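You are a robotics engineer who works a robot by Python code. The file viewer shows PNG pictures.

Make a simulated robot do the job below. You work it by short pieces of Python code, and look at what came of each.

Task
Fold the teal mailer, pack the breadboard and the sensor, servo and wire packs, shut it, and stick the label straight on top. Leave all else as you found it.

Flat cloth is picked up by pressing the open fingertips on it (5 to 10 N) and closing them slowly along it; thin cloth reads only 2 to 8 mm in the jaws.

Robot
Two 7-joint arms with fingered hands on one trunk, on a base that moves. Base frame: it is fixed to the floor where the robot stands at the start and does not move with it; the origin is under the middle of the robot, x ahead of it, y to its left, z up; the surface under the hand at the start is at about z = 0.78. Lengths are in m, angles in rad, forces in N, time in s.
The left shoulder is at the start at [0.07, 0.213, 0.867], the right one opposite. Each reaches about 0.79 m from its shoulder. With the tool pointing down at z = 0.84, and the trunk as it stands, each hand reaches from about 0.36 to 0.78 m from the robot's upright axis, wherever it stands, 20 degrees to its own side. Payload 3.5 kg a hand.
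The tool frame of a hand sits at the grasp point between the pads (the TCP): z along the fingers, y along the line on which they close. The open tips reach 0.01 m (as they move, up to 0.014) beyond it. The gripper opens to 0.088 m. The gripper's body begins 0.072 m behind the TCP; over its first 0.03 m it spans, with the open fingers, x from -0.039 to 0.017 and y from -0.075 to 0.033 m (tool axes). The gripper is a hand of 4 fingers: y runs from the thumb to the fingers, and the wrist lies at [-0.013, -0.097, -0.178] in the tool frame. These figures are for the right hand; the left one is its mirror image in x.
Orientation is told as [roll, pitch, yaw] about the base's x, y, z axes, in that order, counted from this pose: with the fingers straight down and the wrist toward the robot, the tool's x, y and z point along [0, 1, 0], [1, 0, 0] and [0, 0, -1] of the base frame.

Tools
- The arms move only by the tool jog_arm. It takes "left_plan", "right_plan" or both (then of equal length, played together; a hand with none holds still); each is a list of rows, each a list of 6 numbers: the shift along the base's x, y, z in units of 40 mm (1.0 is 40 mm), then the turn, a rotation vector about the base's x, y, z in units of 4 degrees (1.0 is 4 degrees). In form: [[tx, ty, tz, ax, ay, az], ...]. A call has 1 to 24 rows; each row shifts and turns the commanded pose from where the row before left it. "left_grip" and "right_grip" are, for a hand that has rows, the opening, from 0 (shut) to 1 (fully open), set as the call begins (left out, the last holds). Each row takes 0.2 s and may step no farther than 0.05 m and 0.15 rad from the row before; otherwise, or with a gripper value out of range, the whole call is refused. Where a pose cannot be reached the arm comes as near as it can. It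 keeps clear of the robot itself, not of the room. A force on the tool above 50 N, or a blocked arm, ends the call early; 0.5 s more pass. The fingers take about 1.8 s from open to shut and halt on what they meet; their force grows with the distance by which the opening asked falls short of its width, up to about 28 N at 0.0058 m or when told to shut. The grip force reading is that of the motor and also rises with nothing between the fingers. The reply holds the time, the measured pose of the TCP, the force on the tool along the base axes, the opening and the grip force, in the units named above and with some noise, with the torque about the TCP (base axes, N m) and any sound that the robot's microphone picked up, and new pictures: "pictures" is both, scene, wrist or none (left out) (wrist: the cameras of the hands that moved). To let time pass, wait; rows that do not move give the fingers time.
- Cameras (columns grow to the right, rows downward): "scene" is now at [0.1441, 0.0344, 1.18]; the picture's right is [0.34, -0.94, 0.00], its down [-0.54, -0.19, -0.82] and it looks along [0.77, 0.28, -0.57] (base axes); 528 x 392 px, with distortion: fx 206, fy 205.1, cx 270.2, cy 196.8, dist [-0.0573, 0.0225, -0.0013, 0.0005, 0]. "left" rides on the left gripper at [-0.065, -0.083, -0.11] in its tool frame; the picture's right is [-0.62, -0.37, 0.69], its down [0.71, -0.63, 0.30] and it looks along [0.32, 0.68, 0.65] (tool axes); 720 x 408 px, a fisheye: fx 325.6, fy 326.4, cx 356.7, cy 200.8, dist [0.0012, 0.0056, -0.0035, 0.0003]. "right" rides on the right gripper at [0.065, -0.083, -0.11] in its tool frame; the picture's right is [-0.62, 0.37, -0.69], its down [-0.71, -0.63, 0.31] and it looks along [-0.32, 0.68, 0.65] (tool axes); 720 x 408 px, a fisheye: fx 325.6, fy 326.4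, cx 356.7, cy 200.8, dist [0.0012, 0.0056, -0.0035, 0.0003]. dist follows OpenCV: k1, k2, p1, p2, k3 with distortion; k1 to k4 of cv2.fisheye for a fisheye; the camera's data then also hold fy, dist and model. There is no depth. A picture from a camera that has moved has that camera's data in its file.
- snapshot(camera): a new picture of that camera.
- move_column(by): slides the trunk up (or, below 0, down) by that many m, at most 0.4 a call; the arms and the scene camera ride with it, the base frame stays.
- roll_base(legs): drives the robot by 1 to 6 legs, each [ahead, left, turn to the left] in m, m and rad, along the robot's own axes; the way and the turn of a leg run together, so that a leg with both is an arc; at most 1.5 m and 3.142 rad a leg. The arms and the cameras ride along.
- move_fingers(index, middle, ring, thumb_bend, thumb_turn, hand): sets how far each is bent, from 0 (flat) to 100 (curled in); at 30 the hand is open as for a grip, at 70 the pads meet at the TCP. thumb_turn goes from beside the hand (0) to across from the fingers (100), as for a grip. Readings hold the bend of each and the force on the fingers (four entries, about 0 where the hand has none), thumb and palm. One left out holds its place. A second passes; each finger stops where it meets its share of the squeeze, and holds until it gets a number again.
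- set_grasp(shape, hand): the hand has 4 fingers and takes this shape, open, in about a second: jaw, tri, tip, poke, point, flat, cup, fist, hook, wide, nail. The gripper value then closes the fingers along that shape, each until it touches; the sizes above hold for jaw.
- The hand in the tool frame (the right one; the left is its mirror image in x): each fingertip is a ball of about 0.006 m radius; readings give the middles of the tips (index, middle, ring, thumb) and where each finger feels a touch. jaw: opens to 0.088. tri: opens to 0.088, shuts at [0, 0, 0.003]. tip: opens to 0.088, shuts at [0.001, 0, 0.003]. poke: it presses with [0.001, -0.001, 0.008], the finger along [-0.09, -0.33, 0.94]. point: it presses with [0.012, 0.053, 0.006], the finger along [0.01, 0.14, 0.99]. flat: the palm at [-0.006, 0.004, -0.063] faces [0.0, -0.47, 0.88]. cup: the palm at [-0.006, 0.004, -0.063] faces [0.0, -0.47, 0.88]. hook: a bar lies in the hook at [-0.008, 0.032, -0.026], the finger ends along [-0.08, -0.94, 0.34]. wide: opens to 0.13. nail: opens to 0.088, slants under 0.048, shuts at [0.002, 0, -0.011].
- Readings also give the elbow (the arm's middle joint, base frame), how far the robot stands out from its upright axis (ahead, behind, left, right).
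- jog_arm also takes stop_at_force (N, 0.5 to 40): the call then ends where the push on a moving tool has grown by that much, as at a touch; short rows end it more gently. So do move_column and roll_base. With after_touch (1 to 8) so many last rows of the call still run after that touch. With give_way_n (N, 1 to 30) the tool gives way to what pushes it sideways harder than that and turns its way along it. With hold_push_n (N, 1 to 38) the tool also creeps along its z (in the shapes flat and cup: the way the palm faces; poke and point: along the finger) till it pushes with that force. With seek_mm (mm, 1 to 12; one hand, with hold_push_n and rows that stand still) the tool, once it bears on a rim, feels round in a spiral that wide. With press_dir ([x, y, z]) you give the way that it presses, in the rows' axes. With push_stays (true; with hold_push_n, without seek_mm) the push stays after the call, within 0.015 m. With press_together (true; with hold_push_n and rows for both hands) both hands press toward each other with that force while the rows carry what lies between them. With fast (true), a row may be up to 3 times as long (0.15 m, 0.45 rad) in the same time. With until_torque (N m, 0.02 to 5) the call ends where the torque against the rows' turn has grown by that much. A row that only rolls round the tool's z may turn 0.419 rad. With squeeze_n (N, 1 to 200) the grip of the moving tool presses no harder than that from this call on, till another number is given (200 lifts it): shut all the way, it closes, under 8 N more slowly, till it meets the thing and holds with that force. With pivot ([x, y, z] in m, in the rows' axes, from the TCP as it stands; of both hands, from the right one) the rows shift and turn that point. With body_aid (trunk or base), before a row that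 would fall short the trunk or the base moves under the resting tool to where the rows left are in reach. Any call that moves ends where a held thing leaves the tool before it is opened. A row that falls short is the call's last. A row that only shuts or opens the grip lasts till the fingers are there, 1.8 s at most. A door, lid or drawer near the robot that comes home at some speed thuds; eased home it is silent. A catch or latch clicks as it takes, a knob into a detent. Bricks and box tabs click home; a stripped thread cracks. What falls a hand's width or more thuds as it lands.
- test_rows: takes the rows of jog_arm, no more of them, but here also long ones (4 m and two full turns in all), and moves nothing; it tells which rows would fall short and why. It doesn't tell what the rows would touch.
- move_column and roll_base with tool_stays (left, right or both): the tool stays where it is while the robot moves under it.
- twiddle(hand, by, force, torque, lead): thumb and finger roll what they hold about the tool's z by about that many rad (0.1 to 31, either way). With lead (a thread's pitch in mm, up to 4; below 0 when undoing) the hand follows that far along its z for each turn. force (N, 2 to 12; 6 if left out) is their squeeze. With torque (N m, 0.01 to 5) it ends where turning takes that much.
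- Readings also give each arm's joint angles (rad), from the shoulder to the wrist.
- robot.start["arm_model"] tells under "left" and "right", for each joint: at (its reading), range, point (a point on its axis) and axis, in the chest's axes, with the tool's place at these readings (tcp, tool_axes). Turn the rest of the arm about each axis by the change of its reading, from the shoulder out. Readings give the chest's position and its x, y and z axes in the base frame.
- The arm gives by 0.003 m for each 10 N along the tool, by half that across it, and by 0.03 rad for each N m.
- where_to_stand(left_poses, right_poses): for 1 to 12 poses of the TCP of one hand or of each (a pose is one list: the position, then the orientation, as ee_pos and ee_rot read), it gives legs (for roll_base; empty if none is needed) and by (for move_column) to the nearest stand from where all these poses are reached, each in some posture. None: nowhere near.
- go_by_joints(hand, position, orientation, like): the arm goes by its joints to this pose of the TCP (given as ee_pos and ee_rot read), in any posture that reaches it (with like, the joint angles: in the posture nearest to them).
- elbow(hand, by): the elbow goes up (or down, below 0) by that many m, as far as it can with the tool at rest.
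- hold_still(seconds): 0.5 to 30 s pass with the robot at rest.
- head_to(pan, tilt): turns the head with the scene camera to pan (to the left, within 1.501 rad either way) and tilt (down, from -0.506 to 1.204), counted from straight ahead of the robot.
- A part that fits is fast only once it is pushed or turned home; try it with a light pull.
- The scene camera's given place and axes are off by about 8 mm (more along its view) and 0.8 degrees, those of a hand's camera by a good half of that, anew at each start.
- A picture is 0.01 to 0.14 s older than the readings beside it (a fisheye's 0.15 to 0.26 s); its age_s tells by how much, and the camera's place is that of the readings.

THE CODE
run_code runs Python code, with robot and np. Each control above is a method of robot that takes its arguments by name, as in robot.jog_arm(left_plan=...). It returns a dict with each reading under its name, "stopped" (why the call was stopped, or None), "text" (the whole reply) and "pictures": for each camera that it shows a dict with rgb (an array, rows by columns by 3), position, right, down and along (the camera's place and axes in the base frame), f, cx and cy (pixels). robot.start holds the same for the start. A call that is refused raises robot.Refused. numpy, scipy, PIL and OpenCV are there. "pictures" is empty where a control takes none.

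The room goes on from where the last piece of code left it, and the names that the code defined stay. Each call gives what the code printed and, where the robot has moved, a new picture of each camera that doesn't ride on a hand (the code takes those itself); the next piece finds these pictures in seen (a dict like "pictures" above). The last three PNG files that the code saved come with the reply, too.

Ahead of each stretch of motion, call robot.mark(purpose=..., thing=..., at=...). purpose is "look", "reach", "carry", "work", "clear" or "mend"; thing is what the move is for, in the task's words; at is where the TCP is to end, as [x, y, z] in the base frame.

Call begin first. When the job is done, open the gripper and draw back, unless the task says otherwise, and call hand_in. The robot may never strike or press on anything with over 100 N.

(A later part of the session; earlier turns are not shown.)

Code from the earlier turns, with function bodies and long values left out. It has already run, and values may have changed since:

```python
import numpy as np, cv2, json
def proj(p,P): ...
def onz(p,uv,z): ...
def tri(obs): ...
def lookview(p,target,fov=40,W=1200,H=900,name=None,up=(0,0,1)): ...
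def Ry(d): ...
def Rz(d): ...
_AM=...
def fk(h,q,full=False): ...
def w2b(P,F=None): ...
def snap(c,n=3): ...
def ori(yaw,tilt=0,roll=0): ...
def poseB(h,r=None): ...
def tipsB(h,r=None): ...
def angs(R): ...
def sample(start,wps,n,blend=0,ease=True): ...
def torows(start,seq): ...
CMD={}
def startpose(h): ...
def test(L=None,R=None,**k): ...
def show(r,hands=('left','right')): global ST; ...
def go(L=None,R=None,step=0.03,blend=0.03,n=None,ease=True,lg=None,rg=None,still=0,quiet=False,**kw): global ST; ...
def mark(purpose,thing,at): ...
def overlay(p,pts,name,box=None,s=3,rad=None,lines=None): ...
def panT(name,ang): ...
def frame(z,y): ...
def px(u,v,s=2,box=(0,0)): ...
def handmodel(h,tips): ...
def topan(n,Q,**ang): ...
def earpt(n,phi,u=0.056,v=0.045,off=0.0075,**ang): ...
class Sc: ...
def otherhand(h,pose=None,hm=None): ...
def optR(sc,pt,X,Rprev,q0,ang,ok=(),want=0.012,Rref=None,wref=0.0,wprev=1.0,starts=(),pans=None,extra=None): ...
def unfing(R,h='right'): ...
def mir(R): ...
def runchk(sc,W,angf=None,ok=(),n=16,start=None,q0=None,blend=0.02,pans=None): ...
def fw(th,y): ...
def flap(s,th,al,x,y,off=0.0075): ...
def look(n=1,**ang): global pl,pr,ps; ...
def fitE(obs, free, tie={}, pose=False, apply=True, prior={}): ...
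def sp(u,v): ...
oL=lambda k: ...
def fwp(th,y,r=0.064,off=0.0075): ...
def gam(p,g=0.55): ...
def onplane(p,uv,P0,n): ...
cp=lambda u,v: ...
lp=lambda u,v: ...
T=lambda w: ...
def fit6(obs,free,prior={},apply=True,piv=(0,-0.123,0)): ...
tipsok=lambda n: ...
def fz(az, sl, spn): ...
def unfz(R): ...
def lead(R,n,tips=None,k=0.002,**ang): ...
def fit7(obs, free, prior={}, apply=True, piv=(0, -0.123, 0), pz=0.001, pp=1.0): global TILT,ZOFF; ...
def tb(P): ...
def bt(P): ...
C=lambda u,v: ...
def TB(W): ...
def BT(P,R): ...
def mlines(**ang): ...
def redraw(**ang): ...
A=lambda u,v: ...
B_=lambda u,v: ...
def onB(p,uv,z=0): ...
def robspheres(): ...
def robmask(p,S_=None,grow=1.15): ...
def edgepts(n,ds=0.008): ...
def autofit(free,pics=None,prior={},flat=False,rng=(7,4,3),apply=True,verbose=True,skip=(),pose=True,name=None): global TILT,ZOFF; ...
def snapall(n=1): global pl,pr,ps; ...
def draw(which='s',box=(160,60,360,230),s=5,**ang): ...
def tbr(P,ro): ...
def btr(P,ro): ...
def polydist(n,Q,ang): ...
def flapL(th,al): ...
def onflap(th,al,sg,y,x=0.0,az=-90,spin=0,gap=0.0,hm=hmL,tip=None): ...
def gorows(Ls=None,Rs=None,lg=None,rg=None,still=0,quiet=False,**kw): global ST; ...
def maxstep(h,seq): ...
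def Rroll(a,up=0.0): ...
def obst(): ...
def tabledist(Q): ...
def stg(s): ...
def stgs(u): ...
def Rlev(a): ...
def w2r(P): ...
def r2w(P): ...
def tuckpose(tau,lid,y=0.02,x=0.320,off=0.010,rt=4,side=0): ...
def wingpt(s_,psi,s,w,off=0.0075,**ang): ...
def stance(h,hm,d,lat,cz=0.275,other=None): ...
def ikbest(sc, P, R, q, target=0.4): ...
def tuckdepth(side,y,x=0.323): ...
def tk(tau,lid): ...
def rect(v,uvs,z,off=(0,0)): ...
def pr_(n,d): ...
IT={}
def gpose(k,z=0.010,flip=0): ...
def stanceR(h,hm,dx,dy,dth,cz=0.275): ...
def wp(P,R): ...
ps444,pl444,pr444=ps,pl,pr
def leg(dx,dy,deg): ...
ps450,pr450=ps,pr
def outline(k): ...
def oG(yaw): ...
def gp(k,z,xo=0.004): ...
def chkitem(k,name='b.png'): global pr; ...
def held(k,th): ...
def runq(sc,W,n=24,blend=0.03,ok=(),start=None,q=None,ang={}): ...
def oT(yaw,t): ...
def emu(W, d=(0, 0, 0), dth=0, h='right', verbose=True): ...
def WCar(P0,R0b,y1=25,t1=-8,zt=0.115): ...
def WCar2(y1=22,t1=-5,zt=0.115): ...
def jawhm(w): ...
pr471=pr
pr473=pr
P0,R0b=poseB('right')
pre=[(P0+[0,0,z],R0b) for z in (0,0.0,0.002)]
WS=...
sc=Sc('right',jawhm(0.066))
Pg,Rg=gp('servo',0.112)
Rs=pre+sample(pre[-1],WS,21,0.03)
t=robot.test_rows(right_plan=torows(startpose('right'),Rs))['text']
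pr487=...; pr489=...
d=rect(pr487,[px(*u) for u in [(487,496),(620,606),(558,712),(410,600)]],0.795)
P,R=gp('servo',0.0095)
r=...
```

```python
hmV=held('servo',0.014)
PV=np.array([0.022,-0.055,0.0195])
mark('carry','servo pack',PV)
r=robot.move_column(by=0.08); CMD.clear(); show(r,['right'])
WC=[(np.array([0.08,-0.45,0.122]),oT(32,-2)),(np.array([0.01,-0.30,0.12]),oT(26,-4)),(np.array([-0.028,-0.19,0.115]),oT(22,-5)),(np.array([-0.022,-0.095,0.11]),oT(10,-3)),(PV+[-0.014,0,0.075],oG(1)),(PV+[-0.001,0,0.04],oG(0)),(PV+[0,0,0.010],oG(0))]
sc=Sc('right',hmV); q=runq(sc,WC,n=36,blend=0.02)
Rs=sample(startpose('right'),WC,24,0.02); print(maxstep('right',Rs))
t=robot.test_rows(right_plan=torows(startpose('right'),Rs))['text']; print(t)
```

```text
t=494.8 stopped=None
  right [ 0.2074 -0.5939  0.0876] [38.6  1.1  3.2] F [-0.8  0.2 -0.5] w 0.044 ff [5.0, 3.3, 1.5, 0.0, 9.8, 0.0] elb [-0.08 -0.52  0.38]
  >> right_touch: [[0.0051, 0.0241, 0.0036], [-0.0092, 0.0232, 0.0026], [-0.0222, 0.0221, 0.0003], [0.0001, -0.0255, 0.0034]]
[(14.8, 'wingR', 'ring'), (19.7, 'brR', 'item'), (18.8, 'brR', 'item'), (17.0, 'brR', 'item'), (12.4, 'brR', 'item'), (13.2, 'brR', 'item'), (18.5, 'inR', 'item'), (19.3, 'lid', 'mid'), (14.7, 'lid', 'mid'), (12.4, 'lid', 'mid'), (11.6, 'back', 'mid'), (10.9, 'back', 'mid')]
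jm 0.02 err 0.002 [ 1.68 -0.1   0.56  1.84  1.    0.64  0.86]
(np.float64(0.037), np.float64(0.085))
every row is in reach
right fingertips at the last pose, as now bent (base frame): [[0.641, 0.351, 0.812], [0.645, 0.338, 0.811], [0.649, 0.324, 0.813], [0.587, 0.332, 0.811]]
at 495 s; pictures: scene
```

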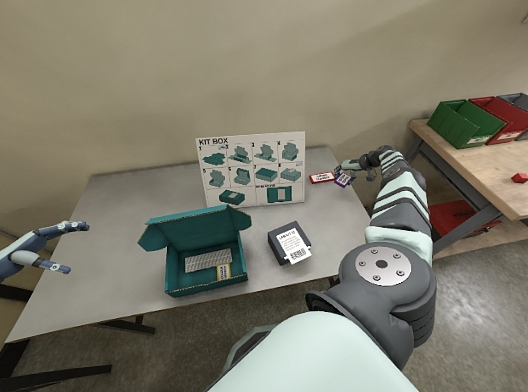

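```python
r=gorows(Rs=Rs); print(r['right_joint angles'])
pr=snap('right',2); draw('r')
```

```text
t=500.1 stopped=None
  right [ 0.0222 -0.0525  0.0309] [-0.2  1.1  2.6] F [-0.7 -0.2 -0.2] w 0.0436 ff [4.7, 3.0, 1.7, 0.0, 9.5, 0.0] elb [-0.02 -0.16  0.45]
  >> right_touch: [[0.0054, 0.0248, 0.0027], [-0.0092, 0.0224, 0.0026], [-0.0231, 0.0237, 0.0004], [-0.0002, -0.0263, 0.0024]]
  >> right joints allow a turn about the tool's z of: [3.665, -4.014]
[1.639, -0.026, 0.656, 1.838, 1.098, 0.686, 0.822]
at 500 s; pictures: scene, c.png
```

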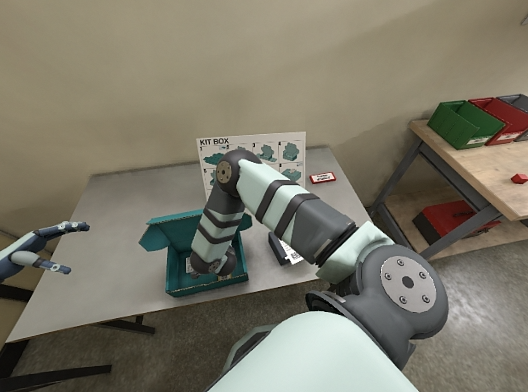

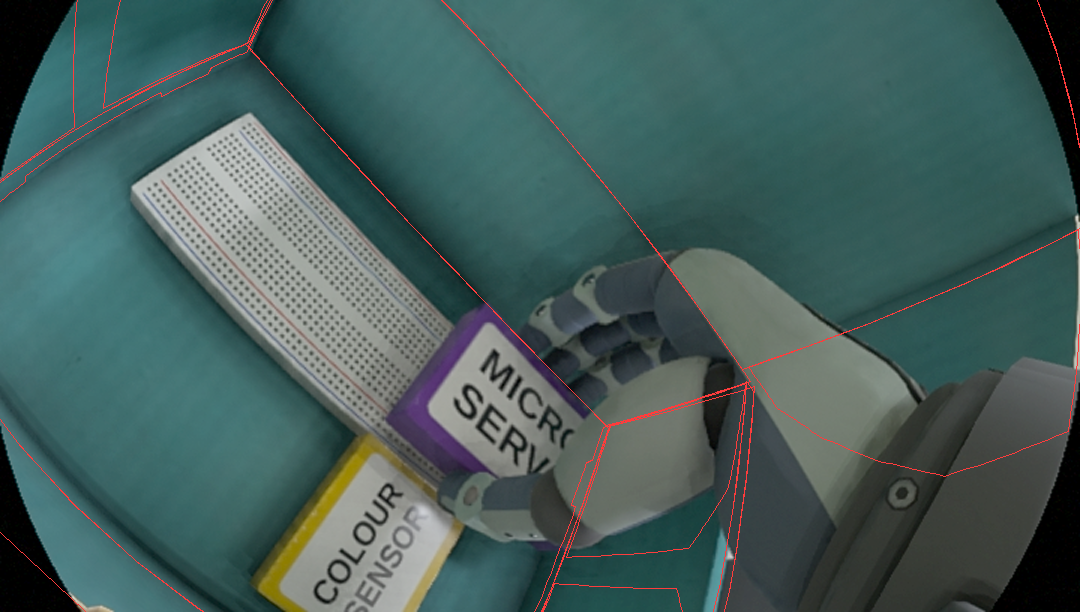

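```python
A=onz(pr473,px(533,560)[None],0.781)[0]; 
for th in (0.008,0.010,0.012,0.014): print(th,(proj(pr473,A+[0,0,th])+0.5)*2)
r=go(R=[(np.array([0.0265,-0.056,0.024]),oG(0)),(np.array([0.0265,-0.056,0.019]),oG(0))],n=4,blend=0,ease=False,stop_at_force=2.5)
print(tipsB('right').round(4))
pr=snap('right',2); draw('r')
```

```text
0.008 [549.995  553.8653]
0.01 [554.507  552.2287]
0.012 [559.1313 550.5481]
0.014 [563.8716 548.8217]
t=501.7 stopped=stopped in row 4 (right hand): the force on the tool changed by as much as was asked; the commanded pose now lies on the row's line, as far along as the tool got
  right [ 0.0271 -0.0536  0.0234] [-0.2  1.   2.7] F [-0.2 -0.2 -0.6] w 0.0437 ff [4.8, 3.0, 1.6, 0.0, 9.6, 0.0] elb [-0.01 -0.16  0.44]
  >> right_touch: [[0.0055, 0.023, 0.0031], [-0.0098, 0.0237, 0.0031], [-0.023, 0.0233, 0.0002], [0.0001, -0.0263, 0.0022]]
  >> right joints allow a turn about the tool's z of: [3.142, -4.189]
  >> stopped in row 4 (right hand): the force on the tool changed by as much as was asked; the commanded pose now lies on the row's line, as far along as the tool got
[[ 0.0536 -0.048   0.0208]
 [ 0.0546 -0.0631  0.0194]
 [ 0.0534 -0.0768  0.0228]
 [-0.0027 -0.0533  0.0211]]
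at 502 s; pictures: scene, c.png
```

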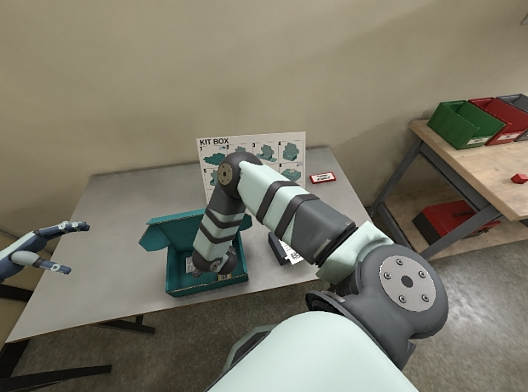

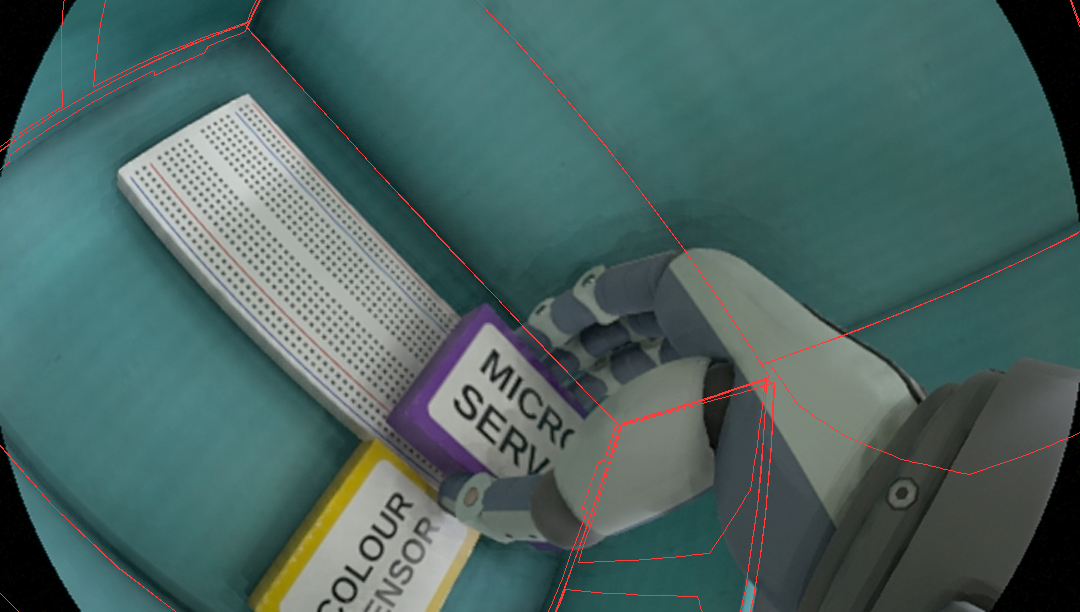

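```python
P0,R0b=poseB('right')
Pg,Rg=gp('wire',0.112); print(Pg,angs(Rg))
pre=[(P0+[0,0,z],R0b) for z in (0,0.001,0.003)]
WS=[(P0+[-0.002,0,0.035],R0b),(np.array([0.005,-0.06,0.098]),oG(2)),(np.array([-0.026,-0.12,0.11]),oT(14,-4)),(np.array([-0.03,-0.19,0.113]),oT(22,-5)),(np.array([0.015,-0.30,0.118]),oT(22,-4)),(np.array([0.16,-0.50,0.12]),oG(10)),(Pg,Rg)]
sc=Sc('right',jawhm(0.057)); q=runq(sc,WS,n=36,blend=0.02)
Rs=pre+sample(pre[-1],WS,21,0.02); print(maxstep('right',Rs))
t=robot.test_rows(right_plan=torows(startpose('right'),Rs))['text']; print(t)
```

```text
[ 0.3092 -0.5597  0.112 ] [-1.5  1.   3. ]
[(1.5, 'back', 'ring'), (2.6, 'lid', 'ring'), (5.1, 'lid', 'ring'), (11.0, 'lid', 'ring'), (18.1, 'lid', 'ring'), (18.2, 'brR', 'ringtip'), (16.6, 'brR', 'ringtip'), (17.0, 'brR', 'midtip'), (15.6, 'wingR', 'ring'), (12.9, 'wingR', 'ring')]
jm 0.02 err 0.001 [ 1.53  1.09  0.47  0.61 -0.04 -0.46 -0.71]
(np.float64(0.045), np.float64(0.113))
every row is in reach
right fingertips at the last pose, as now bent (base frame): [[1.056, -0.058, 0.892], [1.06, -0.072, 0.891], [1.062, -0.086, 0.893], [1.002, -0.078, 0.892]]
at 502 s; pictures: scene
```

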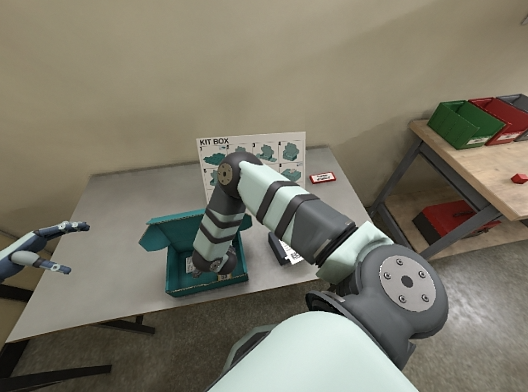

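```python
mark('reach','wire pack',gp('wire',0.009)[0])
r=gorows(Rs=Rs,rg=0.64)
r=robot.move_column(by=-0.08); CMD.clear(); show(r,['right'])
chkitem('wire'); ps=snap('scene',3); draw('s',box=(90,170,310,330),s=5)
```

```text
t=508.6 stopped=None
  right [ 0.3089 -0.5613  0.1121] [-1.6  0.8  3.2] F [ 0.1 -0.2 -0.4] w 0.0563 ff [0.1, 0.0, 0.0, 0.0, 0.1, 0.0] elb [-0.03 -0.47  0.43]
  >> right joints allow a turn about the tool's z of: [1.047, -0.175]
t=510.1 stopped=None
  right [ 0.3081 -0.5603  0.033 ] [-1.6  0.8  3.2] F [-0.7 -0.4  0.1] w 0.0563 ff [0.1, 0.0, 0.0, 0.1, 0.0, 0.0] elb [-0.03 -0.47  0.35]
at 510 s; pictures: scene, b.png, a.png
```

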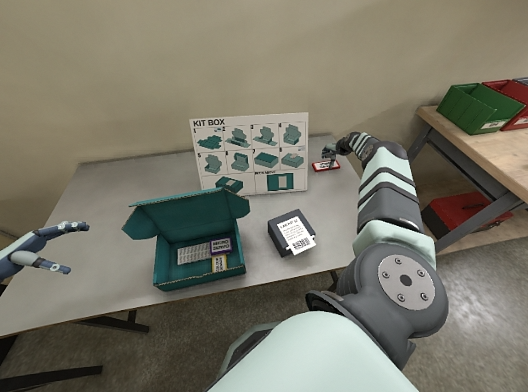

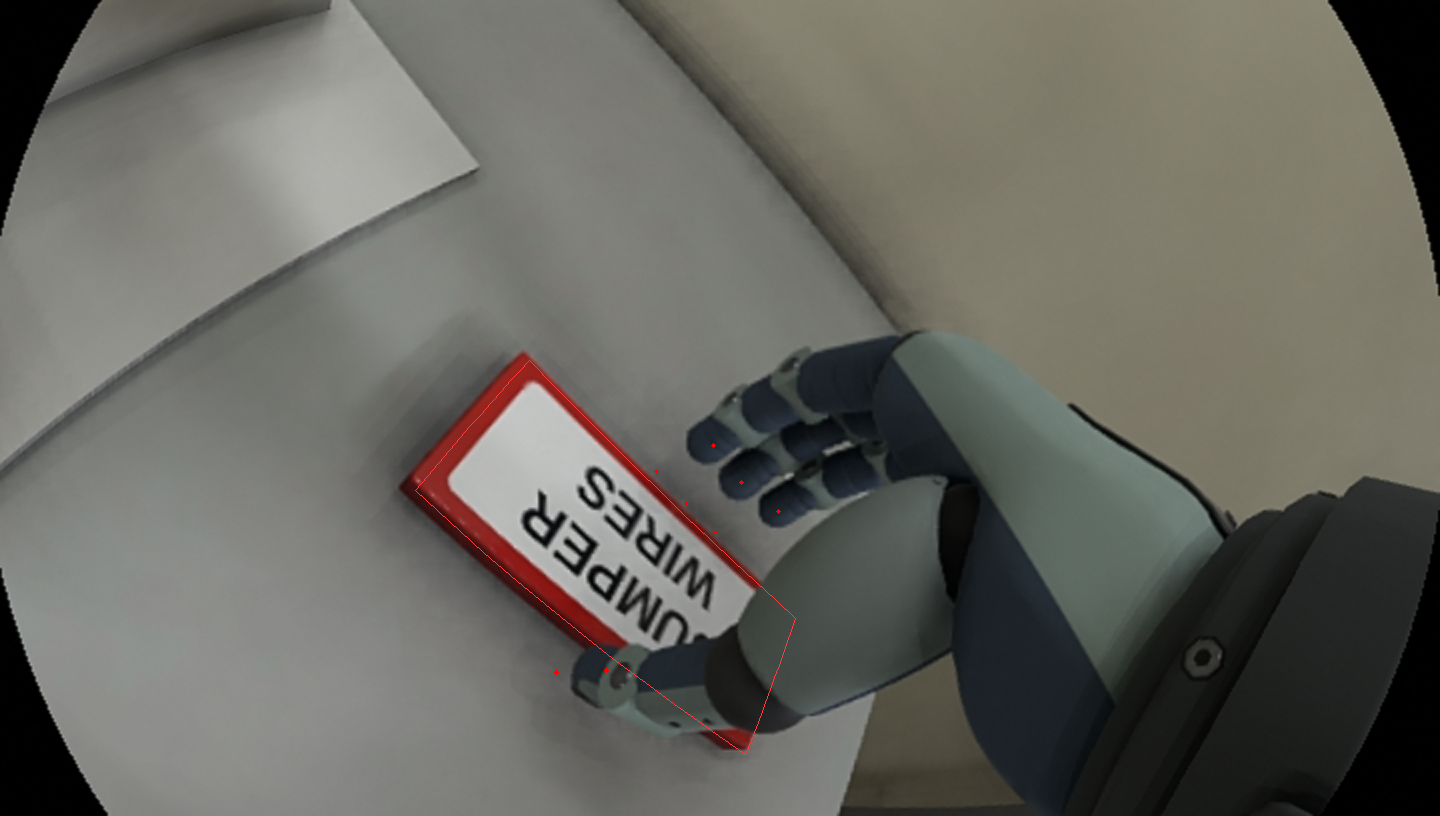

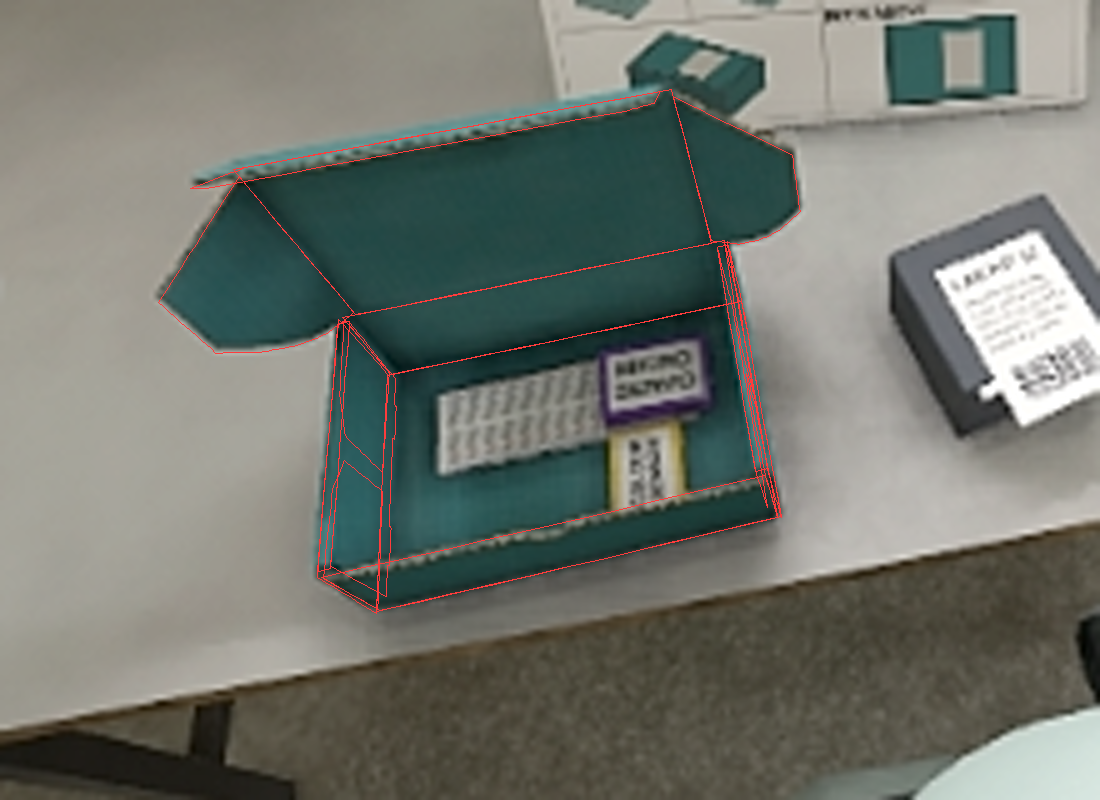

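```python
f_=lambda u,v,z: w2b(onz(ps,px(u,v,5,(90,170))[None],0.7826+z)[0]).round(4)
print('servo',f_(597,352,0.024),f_(703,335,0.024),f_(712,400,0.024),f_(604,421,0.024)); print('bread',f_(438,394,0.01),f_(440,474,0.01)); print('sensor',f_(608,437,0.013),f_(683,420,0.013))
P,R=gp('wire',0.009); P=P+[0.001,0.001,0]
r=go(R=[(P,R)],n=4,ease=False,stop_at_force=5.0,rg=0.74)
if not r['stopped']:
    r=robot.jog_arm(right_plan=[[0.]*6],right_grip=0.0,squeeze_n=10); show(r,['right']); print(tipsB('right').round(4))
chkitem('wire')
```

```text
servo [ 0.0489 -0.0242  0.024 ] [ 0.0447 -0.0946  0.024 ] [-0.0032 -0.0941  0.024 ] [-0.0012 -0.025   0.024 ]
bread [0.0503 0.0845 0.01  ] [-0.0062  0.0824  0.01  ]
sensor [-0.0076 -0.0245  0.013 ] [-0.0074 -0.073   0.013 ]
t=511.4 stopped=None
  right [ 0.3098 -0.5582  0.0078] [-1.6  1.   3. ] F [ 1.   0.  -0.7] w 0.0648 ff [0.0, 0.2, 0.0, 0.0, 0.0, 0.0] elb [-0.03 -0.46  0.32]
  >> right joints allow a turn about the tool's z of: [1.047, 0.0]
t=512.5 stopped=None
  right [ 0.3094 -0.5585  0.0081] [-1.7  1.   3. ] F [-0.4 -0.6  0. ] w 0.0478 ff [0.0, 0.3, 1.0, 0.0, 1.7, 0.1] elb [-0.03 -0.46  0.32]
  >> right_touch: [-, [-0.009, 0.022, 0.0031], [-0.0237, 0.0224, 0.0007], [-0.0007, -0.0281, 0.0045]]
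  >> right joints allow a turn about the tool's z of: [1.047, 0.0]
[[ 0.3386 -0.5539  0.0052]
 [ 0.3376 -0.568   0.0037]
 [ 0.3356 -0.583   0.0072]
 [ 0.2767 -0.5575  0.0045]]
at 513 s; pictures: scene, b.png
```

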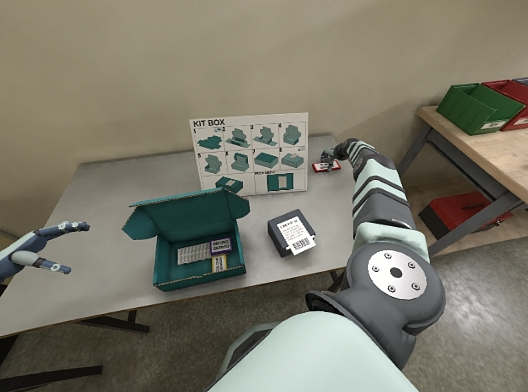

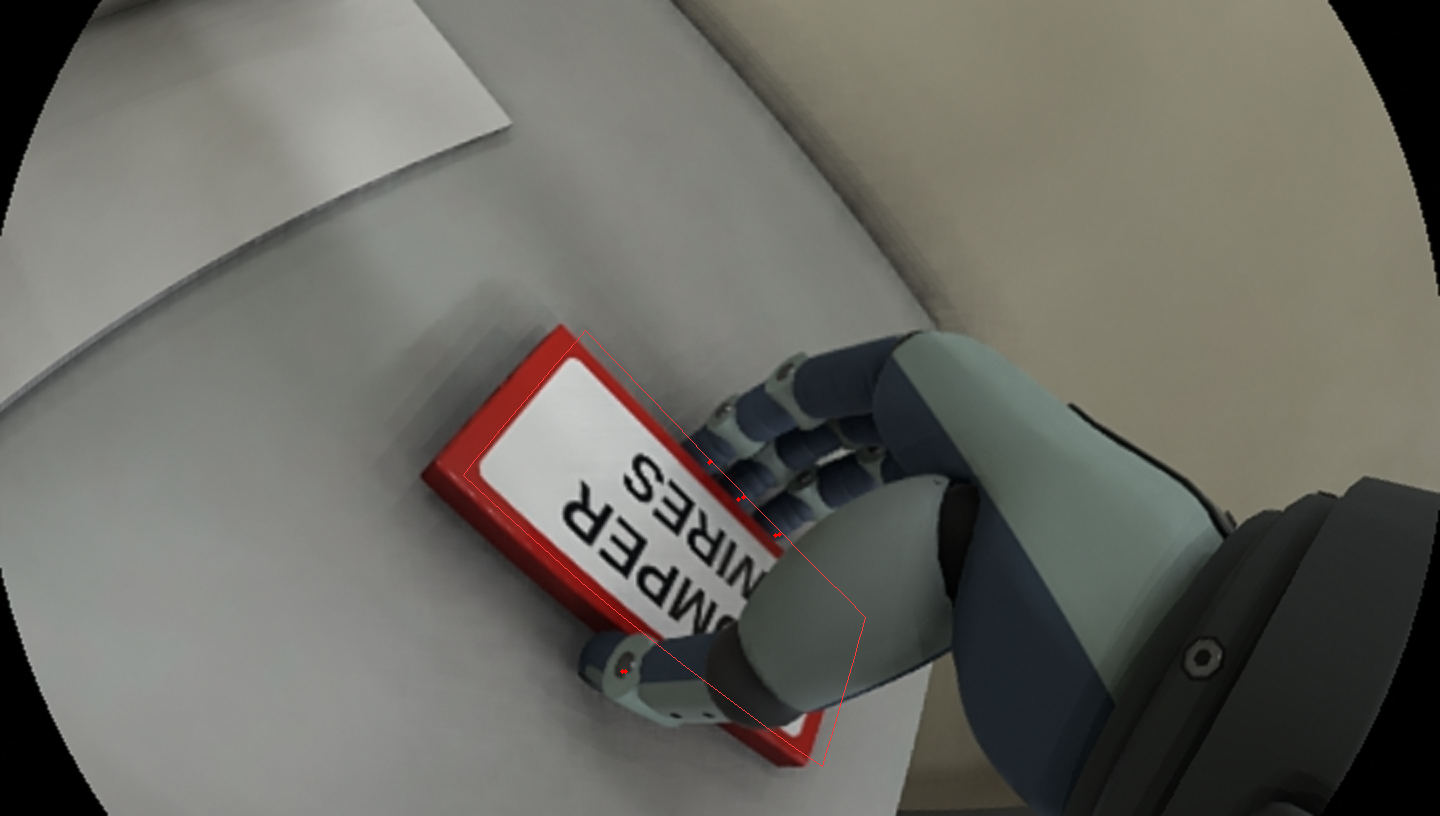

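```python
r=robot.hold_still(seconds=0.5); show(r,['right'])
if r['right_finger forces'][4]>6:
    pr=snap('right',3)
    Q=onz(pr,np.array([px(561,324),px(436,474),px(808,763)]),0.793); P0,R0b=poseB('right'); print(((w2b(Q)-P0)@R0b).round(4))
    IT['wire']['c']=(Q[0]+Q[2])/2; IT['wire']['L']=0.12
    hmW=held('wire',0.012); print('item centre in tool',((w2b(IT['wire']['c'])-P0)@R0b).round(4))
    PW_=np.array([0.024,0.042,0.019])
    mark('carry','wire pack',PW_)
    r=robot.move_column(by=0.08); CMD.clear(); show(r,['right'])
    WC=[(np.array([0.16,-0.52,0.12]),oG(10)),(np.array([0.015,-0.31,0.12]),oT(22,-4)),(np.array([-0.028,-0.19,0.115]),oT(22,-5)),(np.array([-0.018,-0.06,0.11]),oT(10,-3)),(PW_+[-0.014,-0.005,0.075],oG(1)),(PW_+[-0.001,0,0.04],oG(0)),(PW_+[0,0,0.013],oG(0))]
    sc=Sc('right',hmW); q=runq(sc,WC,n=36,blend=0.02)
    Rs=sample(startpose('right'),WC,24,0.02); print(maxstep('right',Rs))
    t=robot.test_rows(right_plan=torows(startpose('right'),Rs))['text']; print(t)
```

```text
t=513.1 stopped=None
  right [ 0.3102 -0.5583  0.0077] [-1.7  1.   3. ] F [-0.3 -0.8  0. ] w 0.0444 ff [5.4, 2.6, 1.4, 0.1, 9.8, 0.0] elb [-0.03 -0.46  0.32]
  >> right_touch: [[0.005, 0.025, 0.0027], [-0.0084, 0.0242, 0.0031], [-0.023, 0.0228, -0.0006], [0.0001, -0.0258, 0.0034]]
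[[ 0.0589  0.0194  0.0008]
 [ 0.0576 -0.0299 -0.0002]
 [-0.0586 -0.0274 -0.0063]]
item centre in tool [ 0.0002 -0.004  -0.0028]
t=514.6 stopped=None
  right [ 0.31   -0.5593  0.0856] [-1.7  1.   3. ] F [-0.5  0.4  0. ] w 0.0444 ff [5.4, 2.8, 1.3, 0.0, 9.4, 0.1] elb [-0.03 -0.46  0.39]
  >> right_touch: [[0.0058, 0.0245, 0.0033], [-0.009, 0.0245, 0.003], [-0.0223, 0.0231, -0.0001], [0.0, -0.0261, 0.0035]]
[(13.2, 'wingR', 'ring'), (17.4, 'wingR', 'ring'), (18.9, 'brR', 'item'), (17.1, 'inL', 'item'), (13.7, 'lid', 'ring'), (9.3, 'lid', 'ring'), (7.8, 'back', 'ring'), (7.0, 'back', 'ring')]
jm 0.02 err 0.002 [ 1.52 -0.15  0.86  1.46  1.17  0.57  0.59]
(np.float64(0.045), np.float64(0.068))
every row is in reach
right fingertips at the last pose, as now bent (base frame): [[0.618, 0.444, 0.814], [0.622, 0.43, 0.814], [0.626, 0.417, 0.816], [0.564, 0.423, 0.814]]
at 515 s; pictures: scene
```

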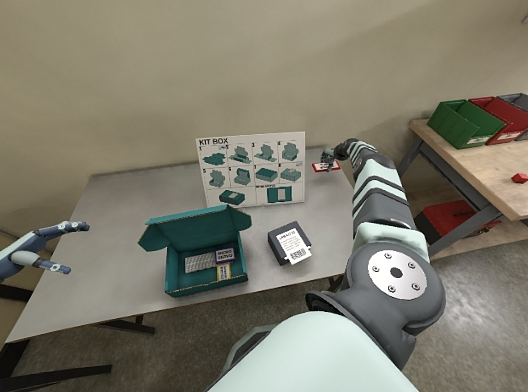

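```python
PW_=np.array([0.024,0.040,0.019]); WC[-3:]=[(PW_+[-0.014,-0.005,0.075],oG(1)),(PW_+[-0.001,0,0.04],oG(0)),(PW_+[0,0,0.016],oG(0))]
Rs=sample(startpose('right'),WC,24,0.02)
r=gorows(Rs=Rs); print(r['right_joint angles'])
pr=snap('right',2); draw('r')
```

```text
t=520.6 stopped=None
  right [0.0231 0.0395 0.0364] [0.3 1.2 2.6] F [0.4 0.2 0.1] w 0.0431 ff [5.3, 2.5, 1.6, 0.0, 9.3, 0.1] elb [-0.05 -0.11  0.45]
  >> right_touch: [[0.0047, 0.0234, 0.0028], [-0.0097, 0.0237, 0.0034], [-0.0233, 0.0239, 0.0002], [-0.0004, -0.0267, 0.0024]]
  >> right joints allow a turn about the tool's z of: [0.698, -4.014]
[1.634, -0.23, 0.712, 1.532, 1.079, 0.469, 0.716]
at 521 s; pictures: scene, c.png
```

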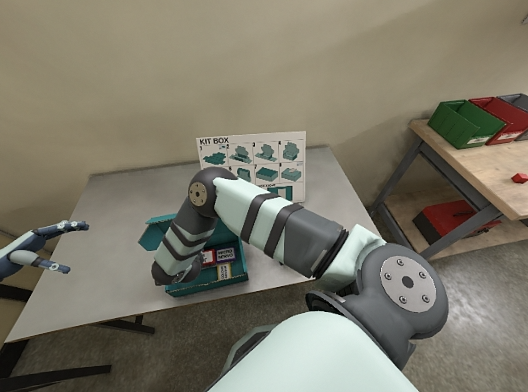

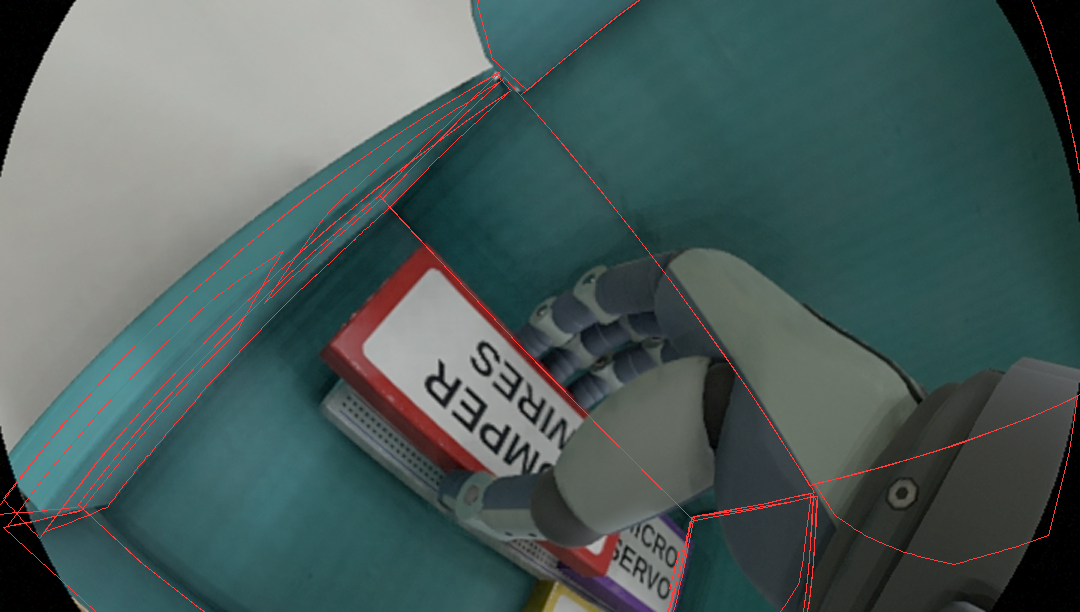

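```python
g_=lambda u,v,z: w2b(onz(pr,px(u,v,1.5)[None],0.7826+z)[0]).round(4)
print('servo bottom-left corner',g_(557,573,0.010),'wire top right/left',g_(607,573,0.039),g_(336,351,0.039))
r=go(R=[(np.array([0.024,0.040,0.0175]),oG(0))],n=5,blend=0,ease=False,stop_at_force=3.0)
pr=snap('right',2); draw('r')
```

```text
servo bottom-left corner [-0.0021 -0.0237  0.01  ] wire top right/left [-0.0035 -0.0193  0.039 ] [-0.0043  0.0962  0.039 ]
t=522.1 stopped=None
  right [0.0228 0.0412 0.0187] [0.3 1.3 2.8] F [-0.1 -0.3  0.5] w 0.0431 ff [5.4, 4.0, 1.5, 0.0, 9.4, 0.0] elb [-0.05 -0.1   0.43]
  >> right_touch: [[0.0043, 0.0236, 0.0028], [-0.0106, 0.0244, 0.0057], [-0.0231, 0.0244, -0.0004], [-0.0003, -0.0257, 0.002]]
  >> right joints allow a turn about the tool's z of: [0.698, -3.316]
at 522 s; pictures: scene, c.png
```

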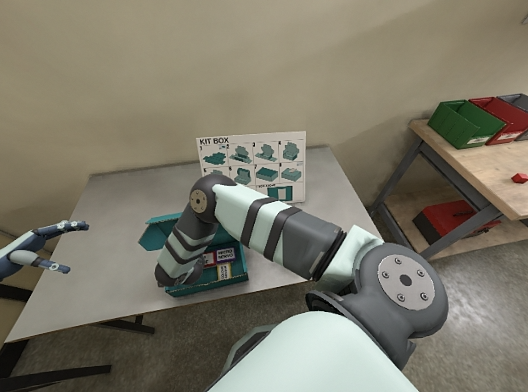

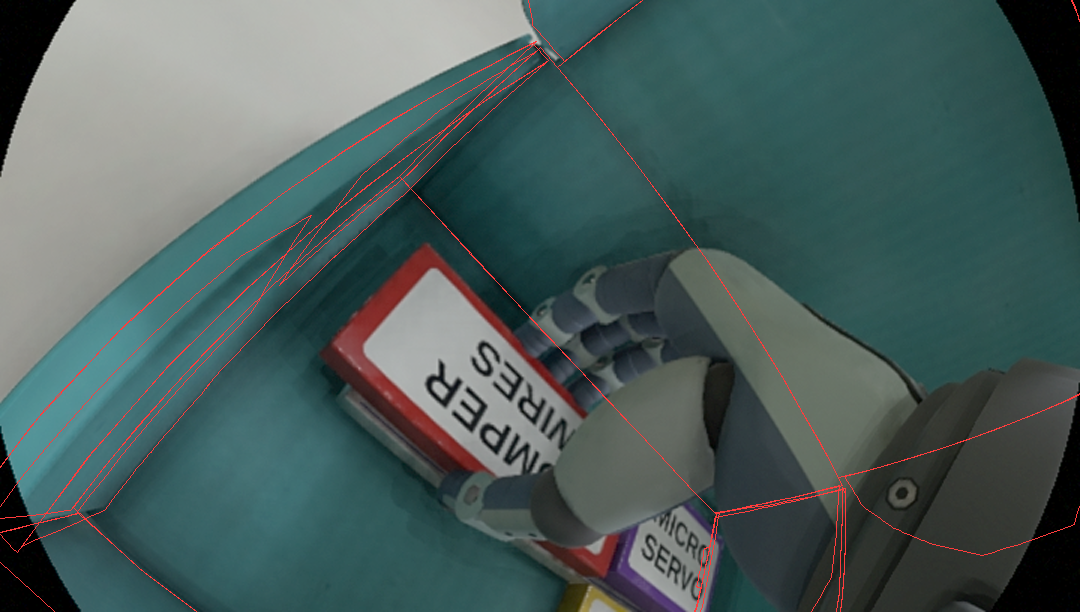

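```python
def jtips(o,h='right'):
    T=np.array([[0.0052,o/2+0.0063,0.0033],[-0.009,o/2+0.0063,0.0033],[-0.023,o/2+0.0072,0.0003],[0,-o/2-0.007,0.002]])
    return T*[1 if h=='right' else -1,1,1]
SD={'left':1,'right':-1}
def corner(h,a,s=0.085,w=0.045,psi=101,gap=0.0072):
    R=fz(*a); R=R if h=='left' else mir(R); th=wingpt(SD[h],psi,s,w,0.008)
    from scipy.optimize import brentq
    def f(o):
        T=jtips(o,h); P=th-R@T[3]; return (-topan('lid',P+T[:3]@R.T)[:,2]).min()-gap
    o=brentq(f,0.0,0.12); T=jtips(o,h); P=th-R@T[3]; F=topan('lid',P+T[:3]@R.T)
    return P,R,o,F-[0.157,0,0]
def withlid(P,R,lam,lam0=None):
    R0_,t0_=panT('lid',{} if lam0 is None else {'lid':lam0}); R1_,t1_=panT('lid',{'lid':lam}); D=R1_@R0_.T
    return D@(P-t0_)+t1_,D@R
OKC=lambda h:[('thumbtip','wing'+h[0].upper())]+tipsok('lid')
qs={'left':np.array([1.69,1.1,1.0,1.8,-0.2,-0.2,-0.5]),'right':np.array([1.69,1.1,1.0,1.8,-0.2,-0.2,-0.5])}
for a in [(-118,0,90),(-112,22,60),(-118,10,85),(-112,10,80),(-125,10,85),(-118,20,80)]:
    P,R,o,F=corner('left',a); print(a,'o %.3f'%o,F.round(3).tolist())
    for d,cz in [(0.55,0.275),(0.55,0.37),(0.5,0.37),(0.5,0.455)]:
        sc=stance('left',handmodel('left',jtips(o,'left')),d,0,cz); q=qs['left']; out=[]
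        for lam in (1.4,25,50):
            P2,R2=withlid(P,R,lam); q,e=ikbest(sc,P2,R2,q); q,e,mg,D=sc.ev(P2,R2,q,{'lid':lam,'wingL':101},OKC('left')); out.append('%.3f %.2f(%d) %s'%(e,mg.min(),mg.argmin()+1,sc.worst(D,1)[0]))
        print('   ',d,cz,out)
```

```text
(-118, 0, 90) o 0.047 [[0.091, 0.083, -0.007], [0.076, 0.083, -0.007], [0.063, 0.085, -0.01]]
    0.55 0.275 ["0.000 0.76(4) (10.2, 'lid', 'idx')", "0.000 0.83(5) (10.2, 'lid', 'idx')", "0.000 0.60(5) (10.2, 'lid', 'idx')"]
    0.55 0.37 ["0.000 0.25(4) (10.2, 'lid', 'idx')", "0.000 0.50(4) (10.2, 'lid', 'idx')", "0.000 0.47(4) (10.2, 'lid', 'idx')"]
    0.5 0.37 ["0.000 0.89(4) (10.2, 'lid', 'idx')", "0.000 0.69(5) (10.2, 'lid', 'idx')", "0.000 0.47(5) (10.2, 'lid', 'idx')"]
    0.5 0.455 ["0.000 0.40(4) (10.2, 'lid', 'idx')", "0.000 0.54(4) (10.2, 'lid', 'idx')", "0.000 0.44(4) (10.2, 'lid', 'idx')"]
(-112, 22, 60) o 0.064 [[0.125, 0.072, -0.007], [0.114, 0.074, -0.016], [0.104, 0.077, -0.026]]
    0.55 0.275 ["0.000 0.81(4) (6.3, 'lid', 'idx')", "0.000 0.72(5) (6.3, 'lid', 'idx')", "0.000 0.52(5) (6.3, 'lid', 'idx')"]
    0.55 0.37 ["0.000 0.47(4) (6.3, 'lid', 'idx')", "0.000 0.51(5) (6.3, 'lid', 'idx')", "0.000 0.40(5) (6.3, 'lid', 'idx')"]
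    0.5 0.37 ["0.000 0.84(5) (6.3, 'lid', 'idx')", "0.000 0.63(5) (6.3, 'lid', 'idx')", "0.000 0.43(5) (6.3, 'lid', 'idx')"]
    0.5 0.455 ["0.000 0.60(4) (6.3, 'lid', 'idx')", "0.000 0.43(5) (6.3, 'lid', 'idx')", "0.000 0.41(5) (6.3, 'lid', 'idx')"]
(-118, 10, 85) o 0.049 [[0.096, 0.081, -0.007], [0.082, 0.082, -0.01], [0.069, 0.086, -0.014]]
    0.55 0.275 ["0.000 0.80(4) (9.7, 'lid', 'idx')", "0.000 0.88(5) (9.7, 'lid', 'idx')", "0.000 0.66(5) (9.7, 'lid', 'idx')"]
    0.55 0.37 ["0.000 0.41(4) (9.7, 'lid', 'idx')", "0.000 0.70(5) (9.7, 'lid', 'idx')", "0.000 0.43(5) (9.7, 'lid', 'idx')"]
    0.5 0.37 ["0.000 0.98(5) (9.7, 'lid', 'idx')", "0.000 0.77(5) (9.7, 'lid', 'idx')", "0.000 0.56(5) (9.7, 'lid', 'idx')"]
    0.5 0.455 ["0.000 0.54(4) (9.7, 'lid', 'idx')", "0.000 0.61(5) (9.7, 'lid', 'idx')", "0.000 0.40(5) (9.7, 'lid', 'idx')"]
(-112, 10, 80) o 0.047 [[0.101, 0.087, -0.007], [0.087, 0.088, -0.011], [0.074, 0.092, -0.016]]
    0.55 0.275 ["0.000 0.95(4) (8.7, 'lid', 'idx')", "0.000 0.81(5) (8.7, 'lid', 'idx')", "0.000 0.57(5) (8.7, 'lid', 'idx')"]
    0.55 0.37 ["0.000 0.63(4) (8.7, 'lid', 'idx')", "0.000 0.65(5) (8.7, 'lid', 'idx')", "0.000 0.42(5) (8.7, 'lid', 'idx')"]
    0.5 0.37 ["0.000 0.90(5) (8.7, 'lid', 'idx')", "0.000 0.68(5) (8.7, 'lid', 'idx')", "0.000 0.44(5) (8.7, 'lid', 'idx')"]
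    0.5 0.455 ["0.000 0.68(4) (8.7, 'lid', 'idx')", "0.000 0.54(5) (8.7, 'lid', 'idx')", "0.000 0.41(5) (8.7, 'lid', 'idx')"]
(-125, 10, 85) o 0.054 [[0.096, 0.071, -0.007], [0.082, 0.073, -0.01], [0.069, 0.076, -0.015]]
    0.55 0.275 ["0.000 0.49(4) (10.7, 'lid', 'idx')", "0.000 0.86(5) (10.7, 'lid', 'idx')", "0.000 0.63(5) (10.7, 'lid', 'idx')"]
    0.55 0.37 ["0.013 0.32(4) (10.7, 'lid', 'idx')", "0.000 0.70(4) (10.7, 'lid', 'idx')", "0.000 0.89(6) (10.7, 'lid', 'idx')"]
    0.5 0.37 ["0.000 0.78(4) (10.7, 'lid', 'idx')", "0.000 0.77(5) (10.7, 'lid', 'idx')", "0.000 0.57(5) (10.7, 'lid', 'idx')"]
    0.5 0.455 ["0.001 0.16(4) (10.7, 'lid', 'idx')", "0.000 0.77(4) (10.7, 'lid', 'idx')", "0.000 0.86(5) (10.7, 'lid', 'idx')"]
(-118, 20, 80) o 0.052 [[0.101, 0.076, -0.007], [0.087, 0.079, -0.012], [0.076, 0.084, -0.018]]
    0.55 0.275 ["0.000 0.85(4) (9.2, 'lid', 'idx')", "0.000 0.97(5) (9.2, 'lid', 'idx')", "0.000 0.76(5) (9.2, 'lid', 'idx')"]
    0.55 0.37 ["0.000 0.57(4) (9.2, 'lid', 'idx')", "0.000 0.78(5) (9.2, 'lid', 'idx')", "0.000 0.54(5) (9.2, 'lid', 'idx')"]
    0.5 0.37 ["0.000 1.06(5) (9.2, 'lid', 'idx')", "0.000 0.87(5) (9.2, 'lid', 'idx')", "0.000 0.66(5) (9.2, 'lid', 'idx')"]
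    0.5 0.455 ["0.000 0.73(4) (9.2, 'lid', 'idx')", "0.000 0.68(5) (9.2, 'lid', 'idx')", "0.000 0.44(5) (9.2, 'lid', 'idx')"]
at 522 s; pictures: none, as the robot has not moved
```

```python
vD=lookview(ps450,[0.69,0.11,0.82],fov=36,W=1200,H=1000)
# label corners: far-left, far-right, near-right, near-left
obsL=[[(vD,(476,486)),(pr471,px(489,98)),(pr473,px(552,13))],[(vD,(675,379)),(pr471,px(220,447)),(pr473,px(232,360)),(pr444,px(519,98))],[(vD,(902,620)),(pr444,px(169,169))]]
LQ=[]
for o in obsL:
    X,res=tri([(p,np.array(u,float)) for p,u in o]); LQ.append(X); print(X.round(4),res)
print(onz(vD,np.array([(476,486),(675,379),(902,620),(699,754)],float),0.852).round(4))
print('W',np.linalg.norm(LQ[1]-LQ[0]),'L',np.linalg.norm(LQ[2]-LQ[1]),w2b(LQ).round(4))
hmS0=handmodel('right',jtips(0.0))
def labpose(az,sl,gam_): # label long axis at azimuth az, sloping down by sl; hand turned by gam_ in the label's plane
    return Rz(az)@Ry(sl)@Rz(gam_)@frame([1,0,0],[0,0,1])
rs=np.random.default_rng(0)
def bestq(sc,P,R,n=6):
    best=None
    for q0 in [np.array([0.8,0.5,0.3,1.8,0,0,0]),np.array([0.3,0.3,0.5,1.8,0,0.5,-1]),np.array([1.6,1.0,1.0,1.8,-0.2,-0.2,-0.5]),np.array([1.2,0.5,1.0,1.8,0,0,1.0])]:
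        q,e=ikbest(sc,P,R,q0); mg=np.minimum(q-_AM[sc.h]['rng'][:,0],_AM[sc.h]['rng'][:,1]-q); s_=mg.min()-100*e
        if best is None or s_>best[0]: best=(s_,q,e,mg)
        if e<0.001 and mg.min()>0.35: break
    _,q,e,mg=best; pts=fk(sc.h,q,True)[2]; return q,'%.3f %.2f(%d) elb%s'%(e,mg.min(),mg.argmin()+1,pts[3].round(2))
for d,cz in [(0.55,0.275),(0.53,0.32),(0.5,0.37),(0.5,0.275)]:
    sc=stance('right',hmS0,d,0,cz); print(d,cz,'tuck',bestq(sc,np.array([-0.02,-0.03,0.13]),ori(10,10,0))[1])
    for g in (0,25,45):
        print('    g',g,'pick',bestq(sc,np.array([-0.055,-0.315,0.07]),labpose(11.5,0,g))[1],'| place',bestq(sc,np.array([-0.05,-0.03,0.112]),labpose(0,17,g))[1])
```

```text
[0.676  0.151  0.8549] [array([3. , 2.3]), array([ 1.6, -0.6]), array([1.8, 1. ])]
[0.7099 0.0827 0.8567] [array([-2.3, -1.7]), array([-0.8, -7.3]), array([ 2.3, -7.5]), array([1.2, 4.2])]
[0.6066 0.0315 0.8588] [array([-1.4, -1.6]), array([-1.2,  0.7])]
[[0.6792 0.1518 0.852 ]
 [0.7128 0.0812 0.852 ]
 [0.6098 0.0293 0.852 ]
 [0.5744 0.0986 0.852 ]]
W 0.0762570565574147 L 0.11530438964631352 [[ 0.0269 -0.2498  0.0724]
 [ 0.0407 -0.3247  0.0741]
 [-0.0727 -0.3456  0.0762]]
0.55 0.275 tuck 0.000 0.49(5) elb[ 0.31 -0.27  0.16]
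    g 0 pick 0.000 0.25(3) elb[ 0.1  -0.44 -0.19] | place 0.037 0.02(6) elb[ 0.35 -0.2   0.08]
    g 25 pick 0.000 0.26(5) elb[ 0.12 -0.44 -0.18] | place 0.000 0.33(7) elb[ 0.21 -0.36 -0.21]
    g 45 pick 0.000 0.02(3) elb[ 0.18 -0.38 -0.22] | place 0.000 0.45(5) elb[ 0.24 -0.4  -0.16]
0.53 0.32 tuck 0.000 0.49(4) elb[ 0.32 -0.26  0.14]
    g 0 pick 0.000 0.13(5) elb[ 0.09 -0.42 -0.21] | place 0.028 0.02(5) elb[ 0.19 -0.28 -0.26]
    g 25 pick 0.000 0.12(5) elb[ 0.12 -0.41 -0.21] | place 0.000 0.33(7) elb[ 0.18 -0.35 -0.24]
    g 45 pick 0.001 0.12(6) elb[ 0.21 -0.41 -0.17] | place 0.000 0.44(5) elb[ 0.21 -0.39 -0.19]
0.5 0.37 tuck 0.000 0.41(4) elb[ 0.34 -0.25  0.11]
    g 0 pick 0.000 0.12(5) elb[ 0.07 -0.38 -0.25] | place 0.014 0.02(5) elb[ 0.14 -0.26 -0.28]
    g 25 pick 0.009 0.02(3) elb[ 0.12 -0.36 -0.25] | place 0.000 0.34(7) elb[ 0.14 -0.34 -0.26]
    g 45 pick 0.002 0.02(6) elb[ 0.2  -0.4  -0.19] | place 0.000 0.44(5) elb[ 0.18 -0.38 -0.22]
0.5 0.275 tuck 0.000 0.37(4) elb[ 0.3  -0.26  0.18]
    g 0 pick 0.000 0.20(2) elb[ 0.01 -0.41 -0.21] | place 0.059 0.02(5) elb[ 0.19 -0.3  -0.26]
    g 25 pick 0.000 0.13(5) elb[ 0.09 -0.46 -0.17] | place 0.000 0.17(5) elb[ 0.21 -0.36 -0.21]
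    g 45 pick 0.000 0.03(5) elb[ 0.14 -0.42 -0.2 ] | place 0.000 0.34(5) elb[ 0.23 -0.41 -0.16]
at 522 s; pictures: none, as the robot has not moved
```

```python
P0,R0b=poseB('right')
pre=[(P0+[0,0,z],R0b) for z in (0,0.001,0.003)]
WS=[(P0+[-0.002,0,0.04],R0b),(np.array([0.003,0.025,0.098]),oG(3)),(np.array([-0.022,-0.07,0.115]),oT(25,-3)),(np.array([-0.034,-0.17,0.125]),oT(48,-2)),(np.array([-0.025,-0.25,0.135]),oT(65,0))]
sc=Sc('right',jawhm(0.058)); q=runq(sc,WS,n=30,blend=0.02)
Rs=pre+sample(pre[-1],WS,15,0.02); print(maxstep('right',Rs))
t=robot.test_rows(right_plan=torows(startpose('right'),Rs))['text']; print(t)
if 'every row' in t:
    mark('clear','wire pack',WS[-1][0])
    r=gorows(Rs=Rs,rg=0.66); ps=snap('scene',3); draw('s',box=(110,170,330,320),s=5)
```

```text
[(3.8, 'back', 'ring'), (4.8, 'back', 'ring'), (5.8, 'back', 'ring'), (7.2, 'lid', 'ring'), (10.0, 'lid', 'ring'), (14.4, 'lid', 'ring'), (19.4, 'lid', 'ring'), (18.8, 'wingR', 'ring'), (18.1, 'wingR', 'ring')]
jm 0.03 err 0.0 [ 2.45  1.94  0.5   2.38  0.97  0.17 -1.84]
(np.float64(0.03), np.float64(0.116))
every row is in reach
right fingertips at the last pose, as now bent (base frame): [[0.624, 0.164, 0.917], [0.638, 0.162, 0.917], [0.652, 0.16, 0.919], [0.621, 0.107, 0.917]]
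t=526.2 stopped=None
  right [-0.0259 -0.2487  0.1366] [65.2  1.3  3. ] F [-0.5 -0.2 -1.4] w 0.0582 ff [0.0, 0.0, 0.0, 0.0, 0.0, 0.0] elb [-0.19 -0.58  0.39]
  >> right joints allow a turn about the tool's z of: [0.349, -2.443]
at 526 s; pictures: scene, a.png
```

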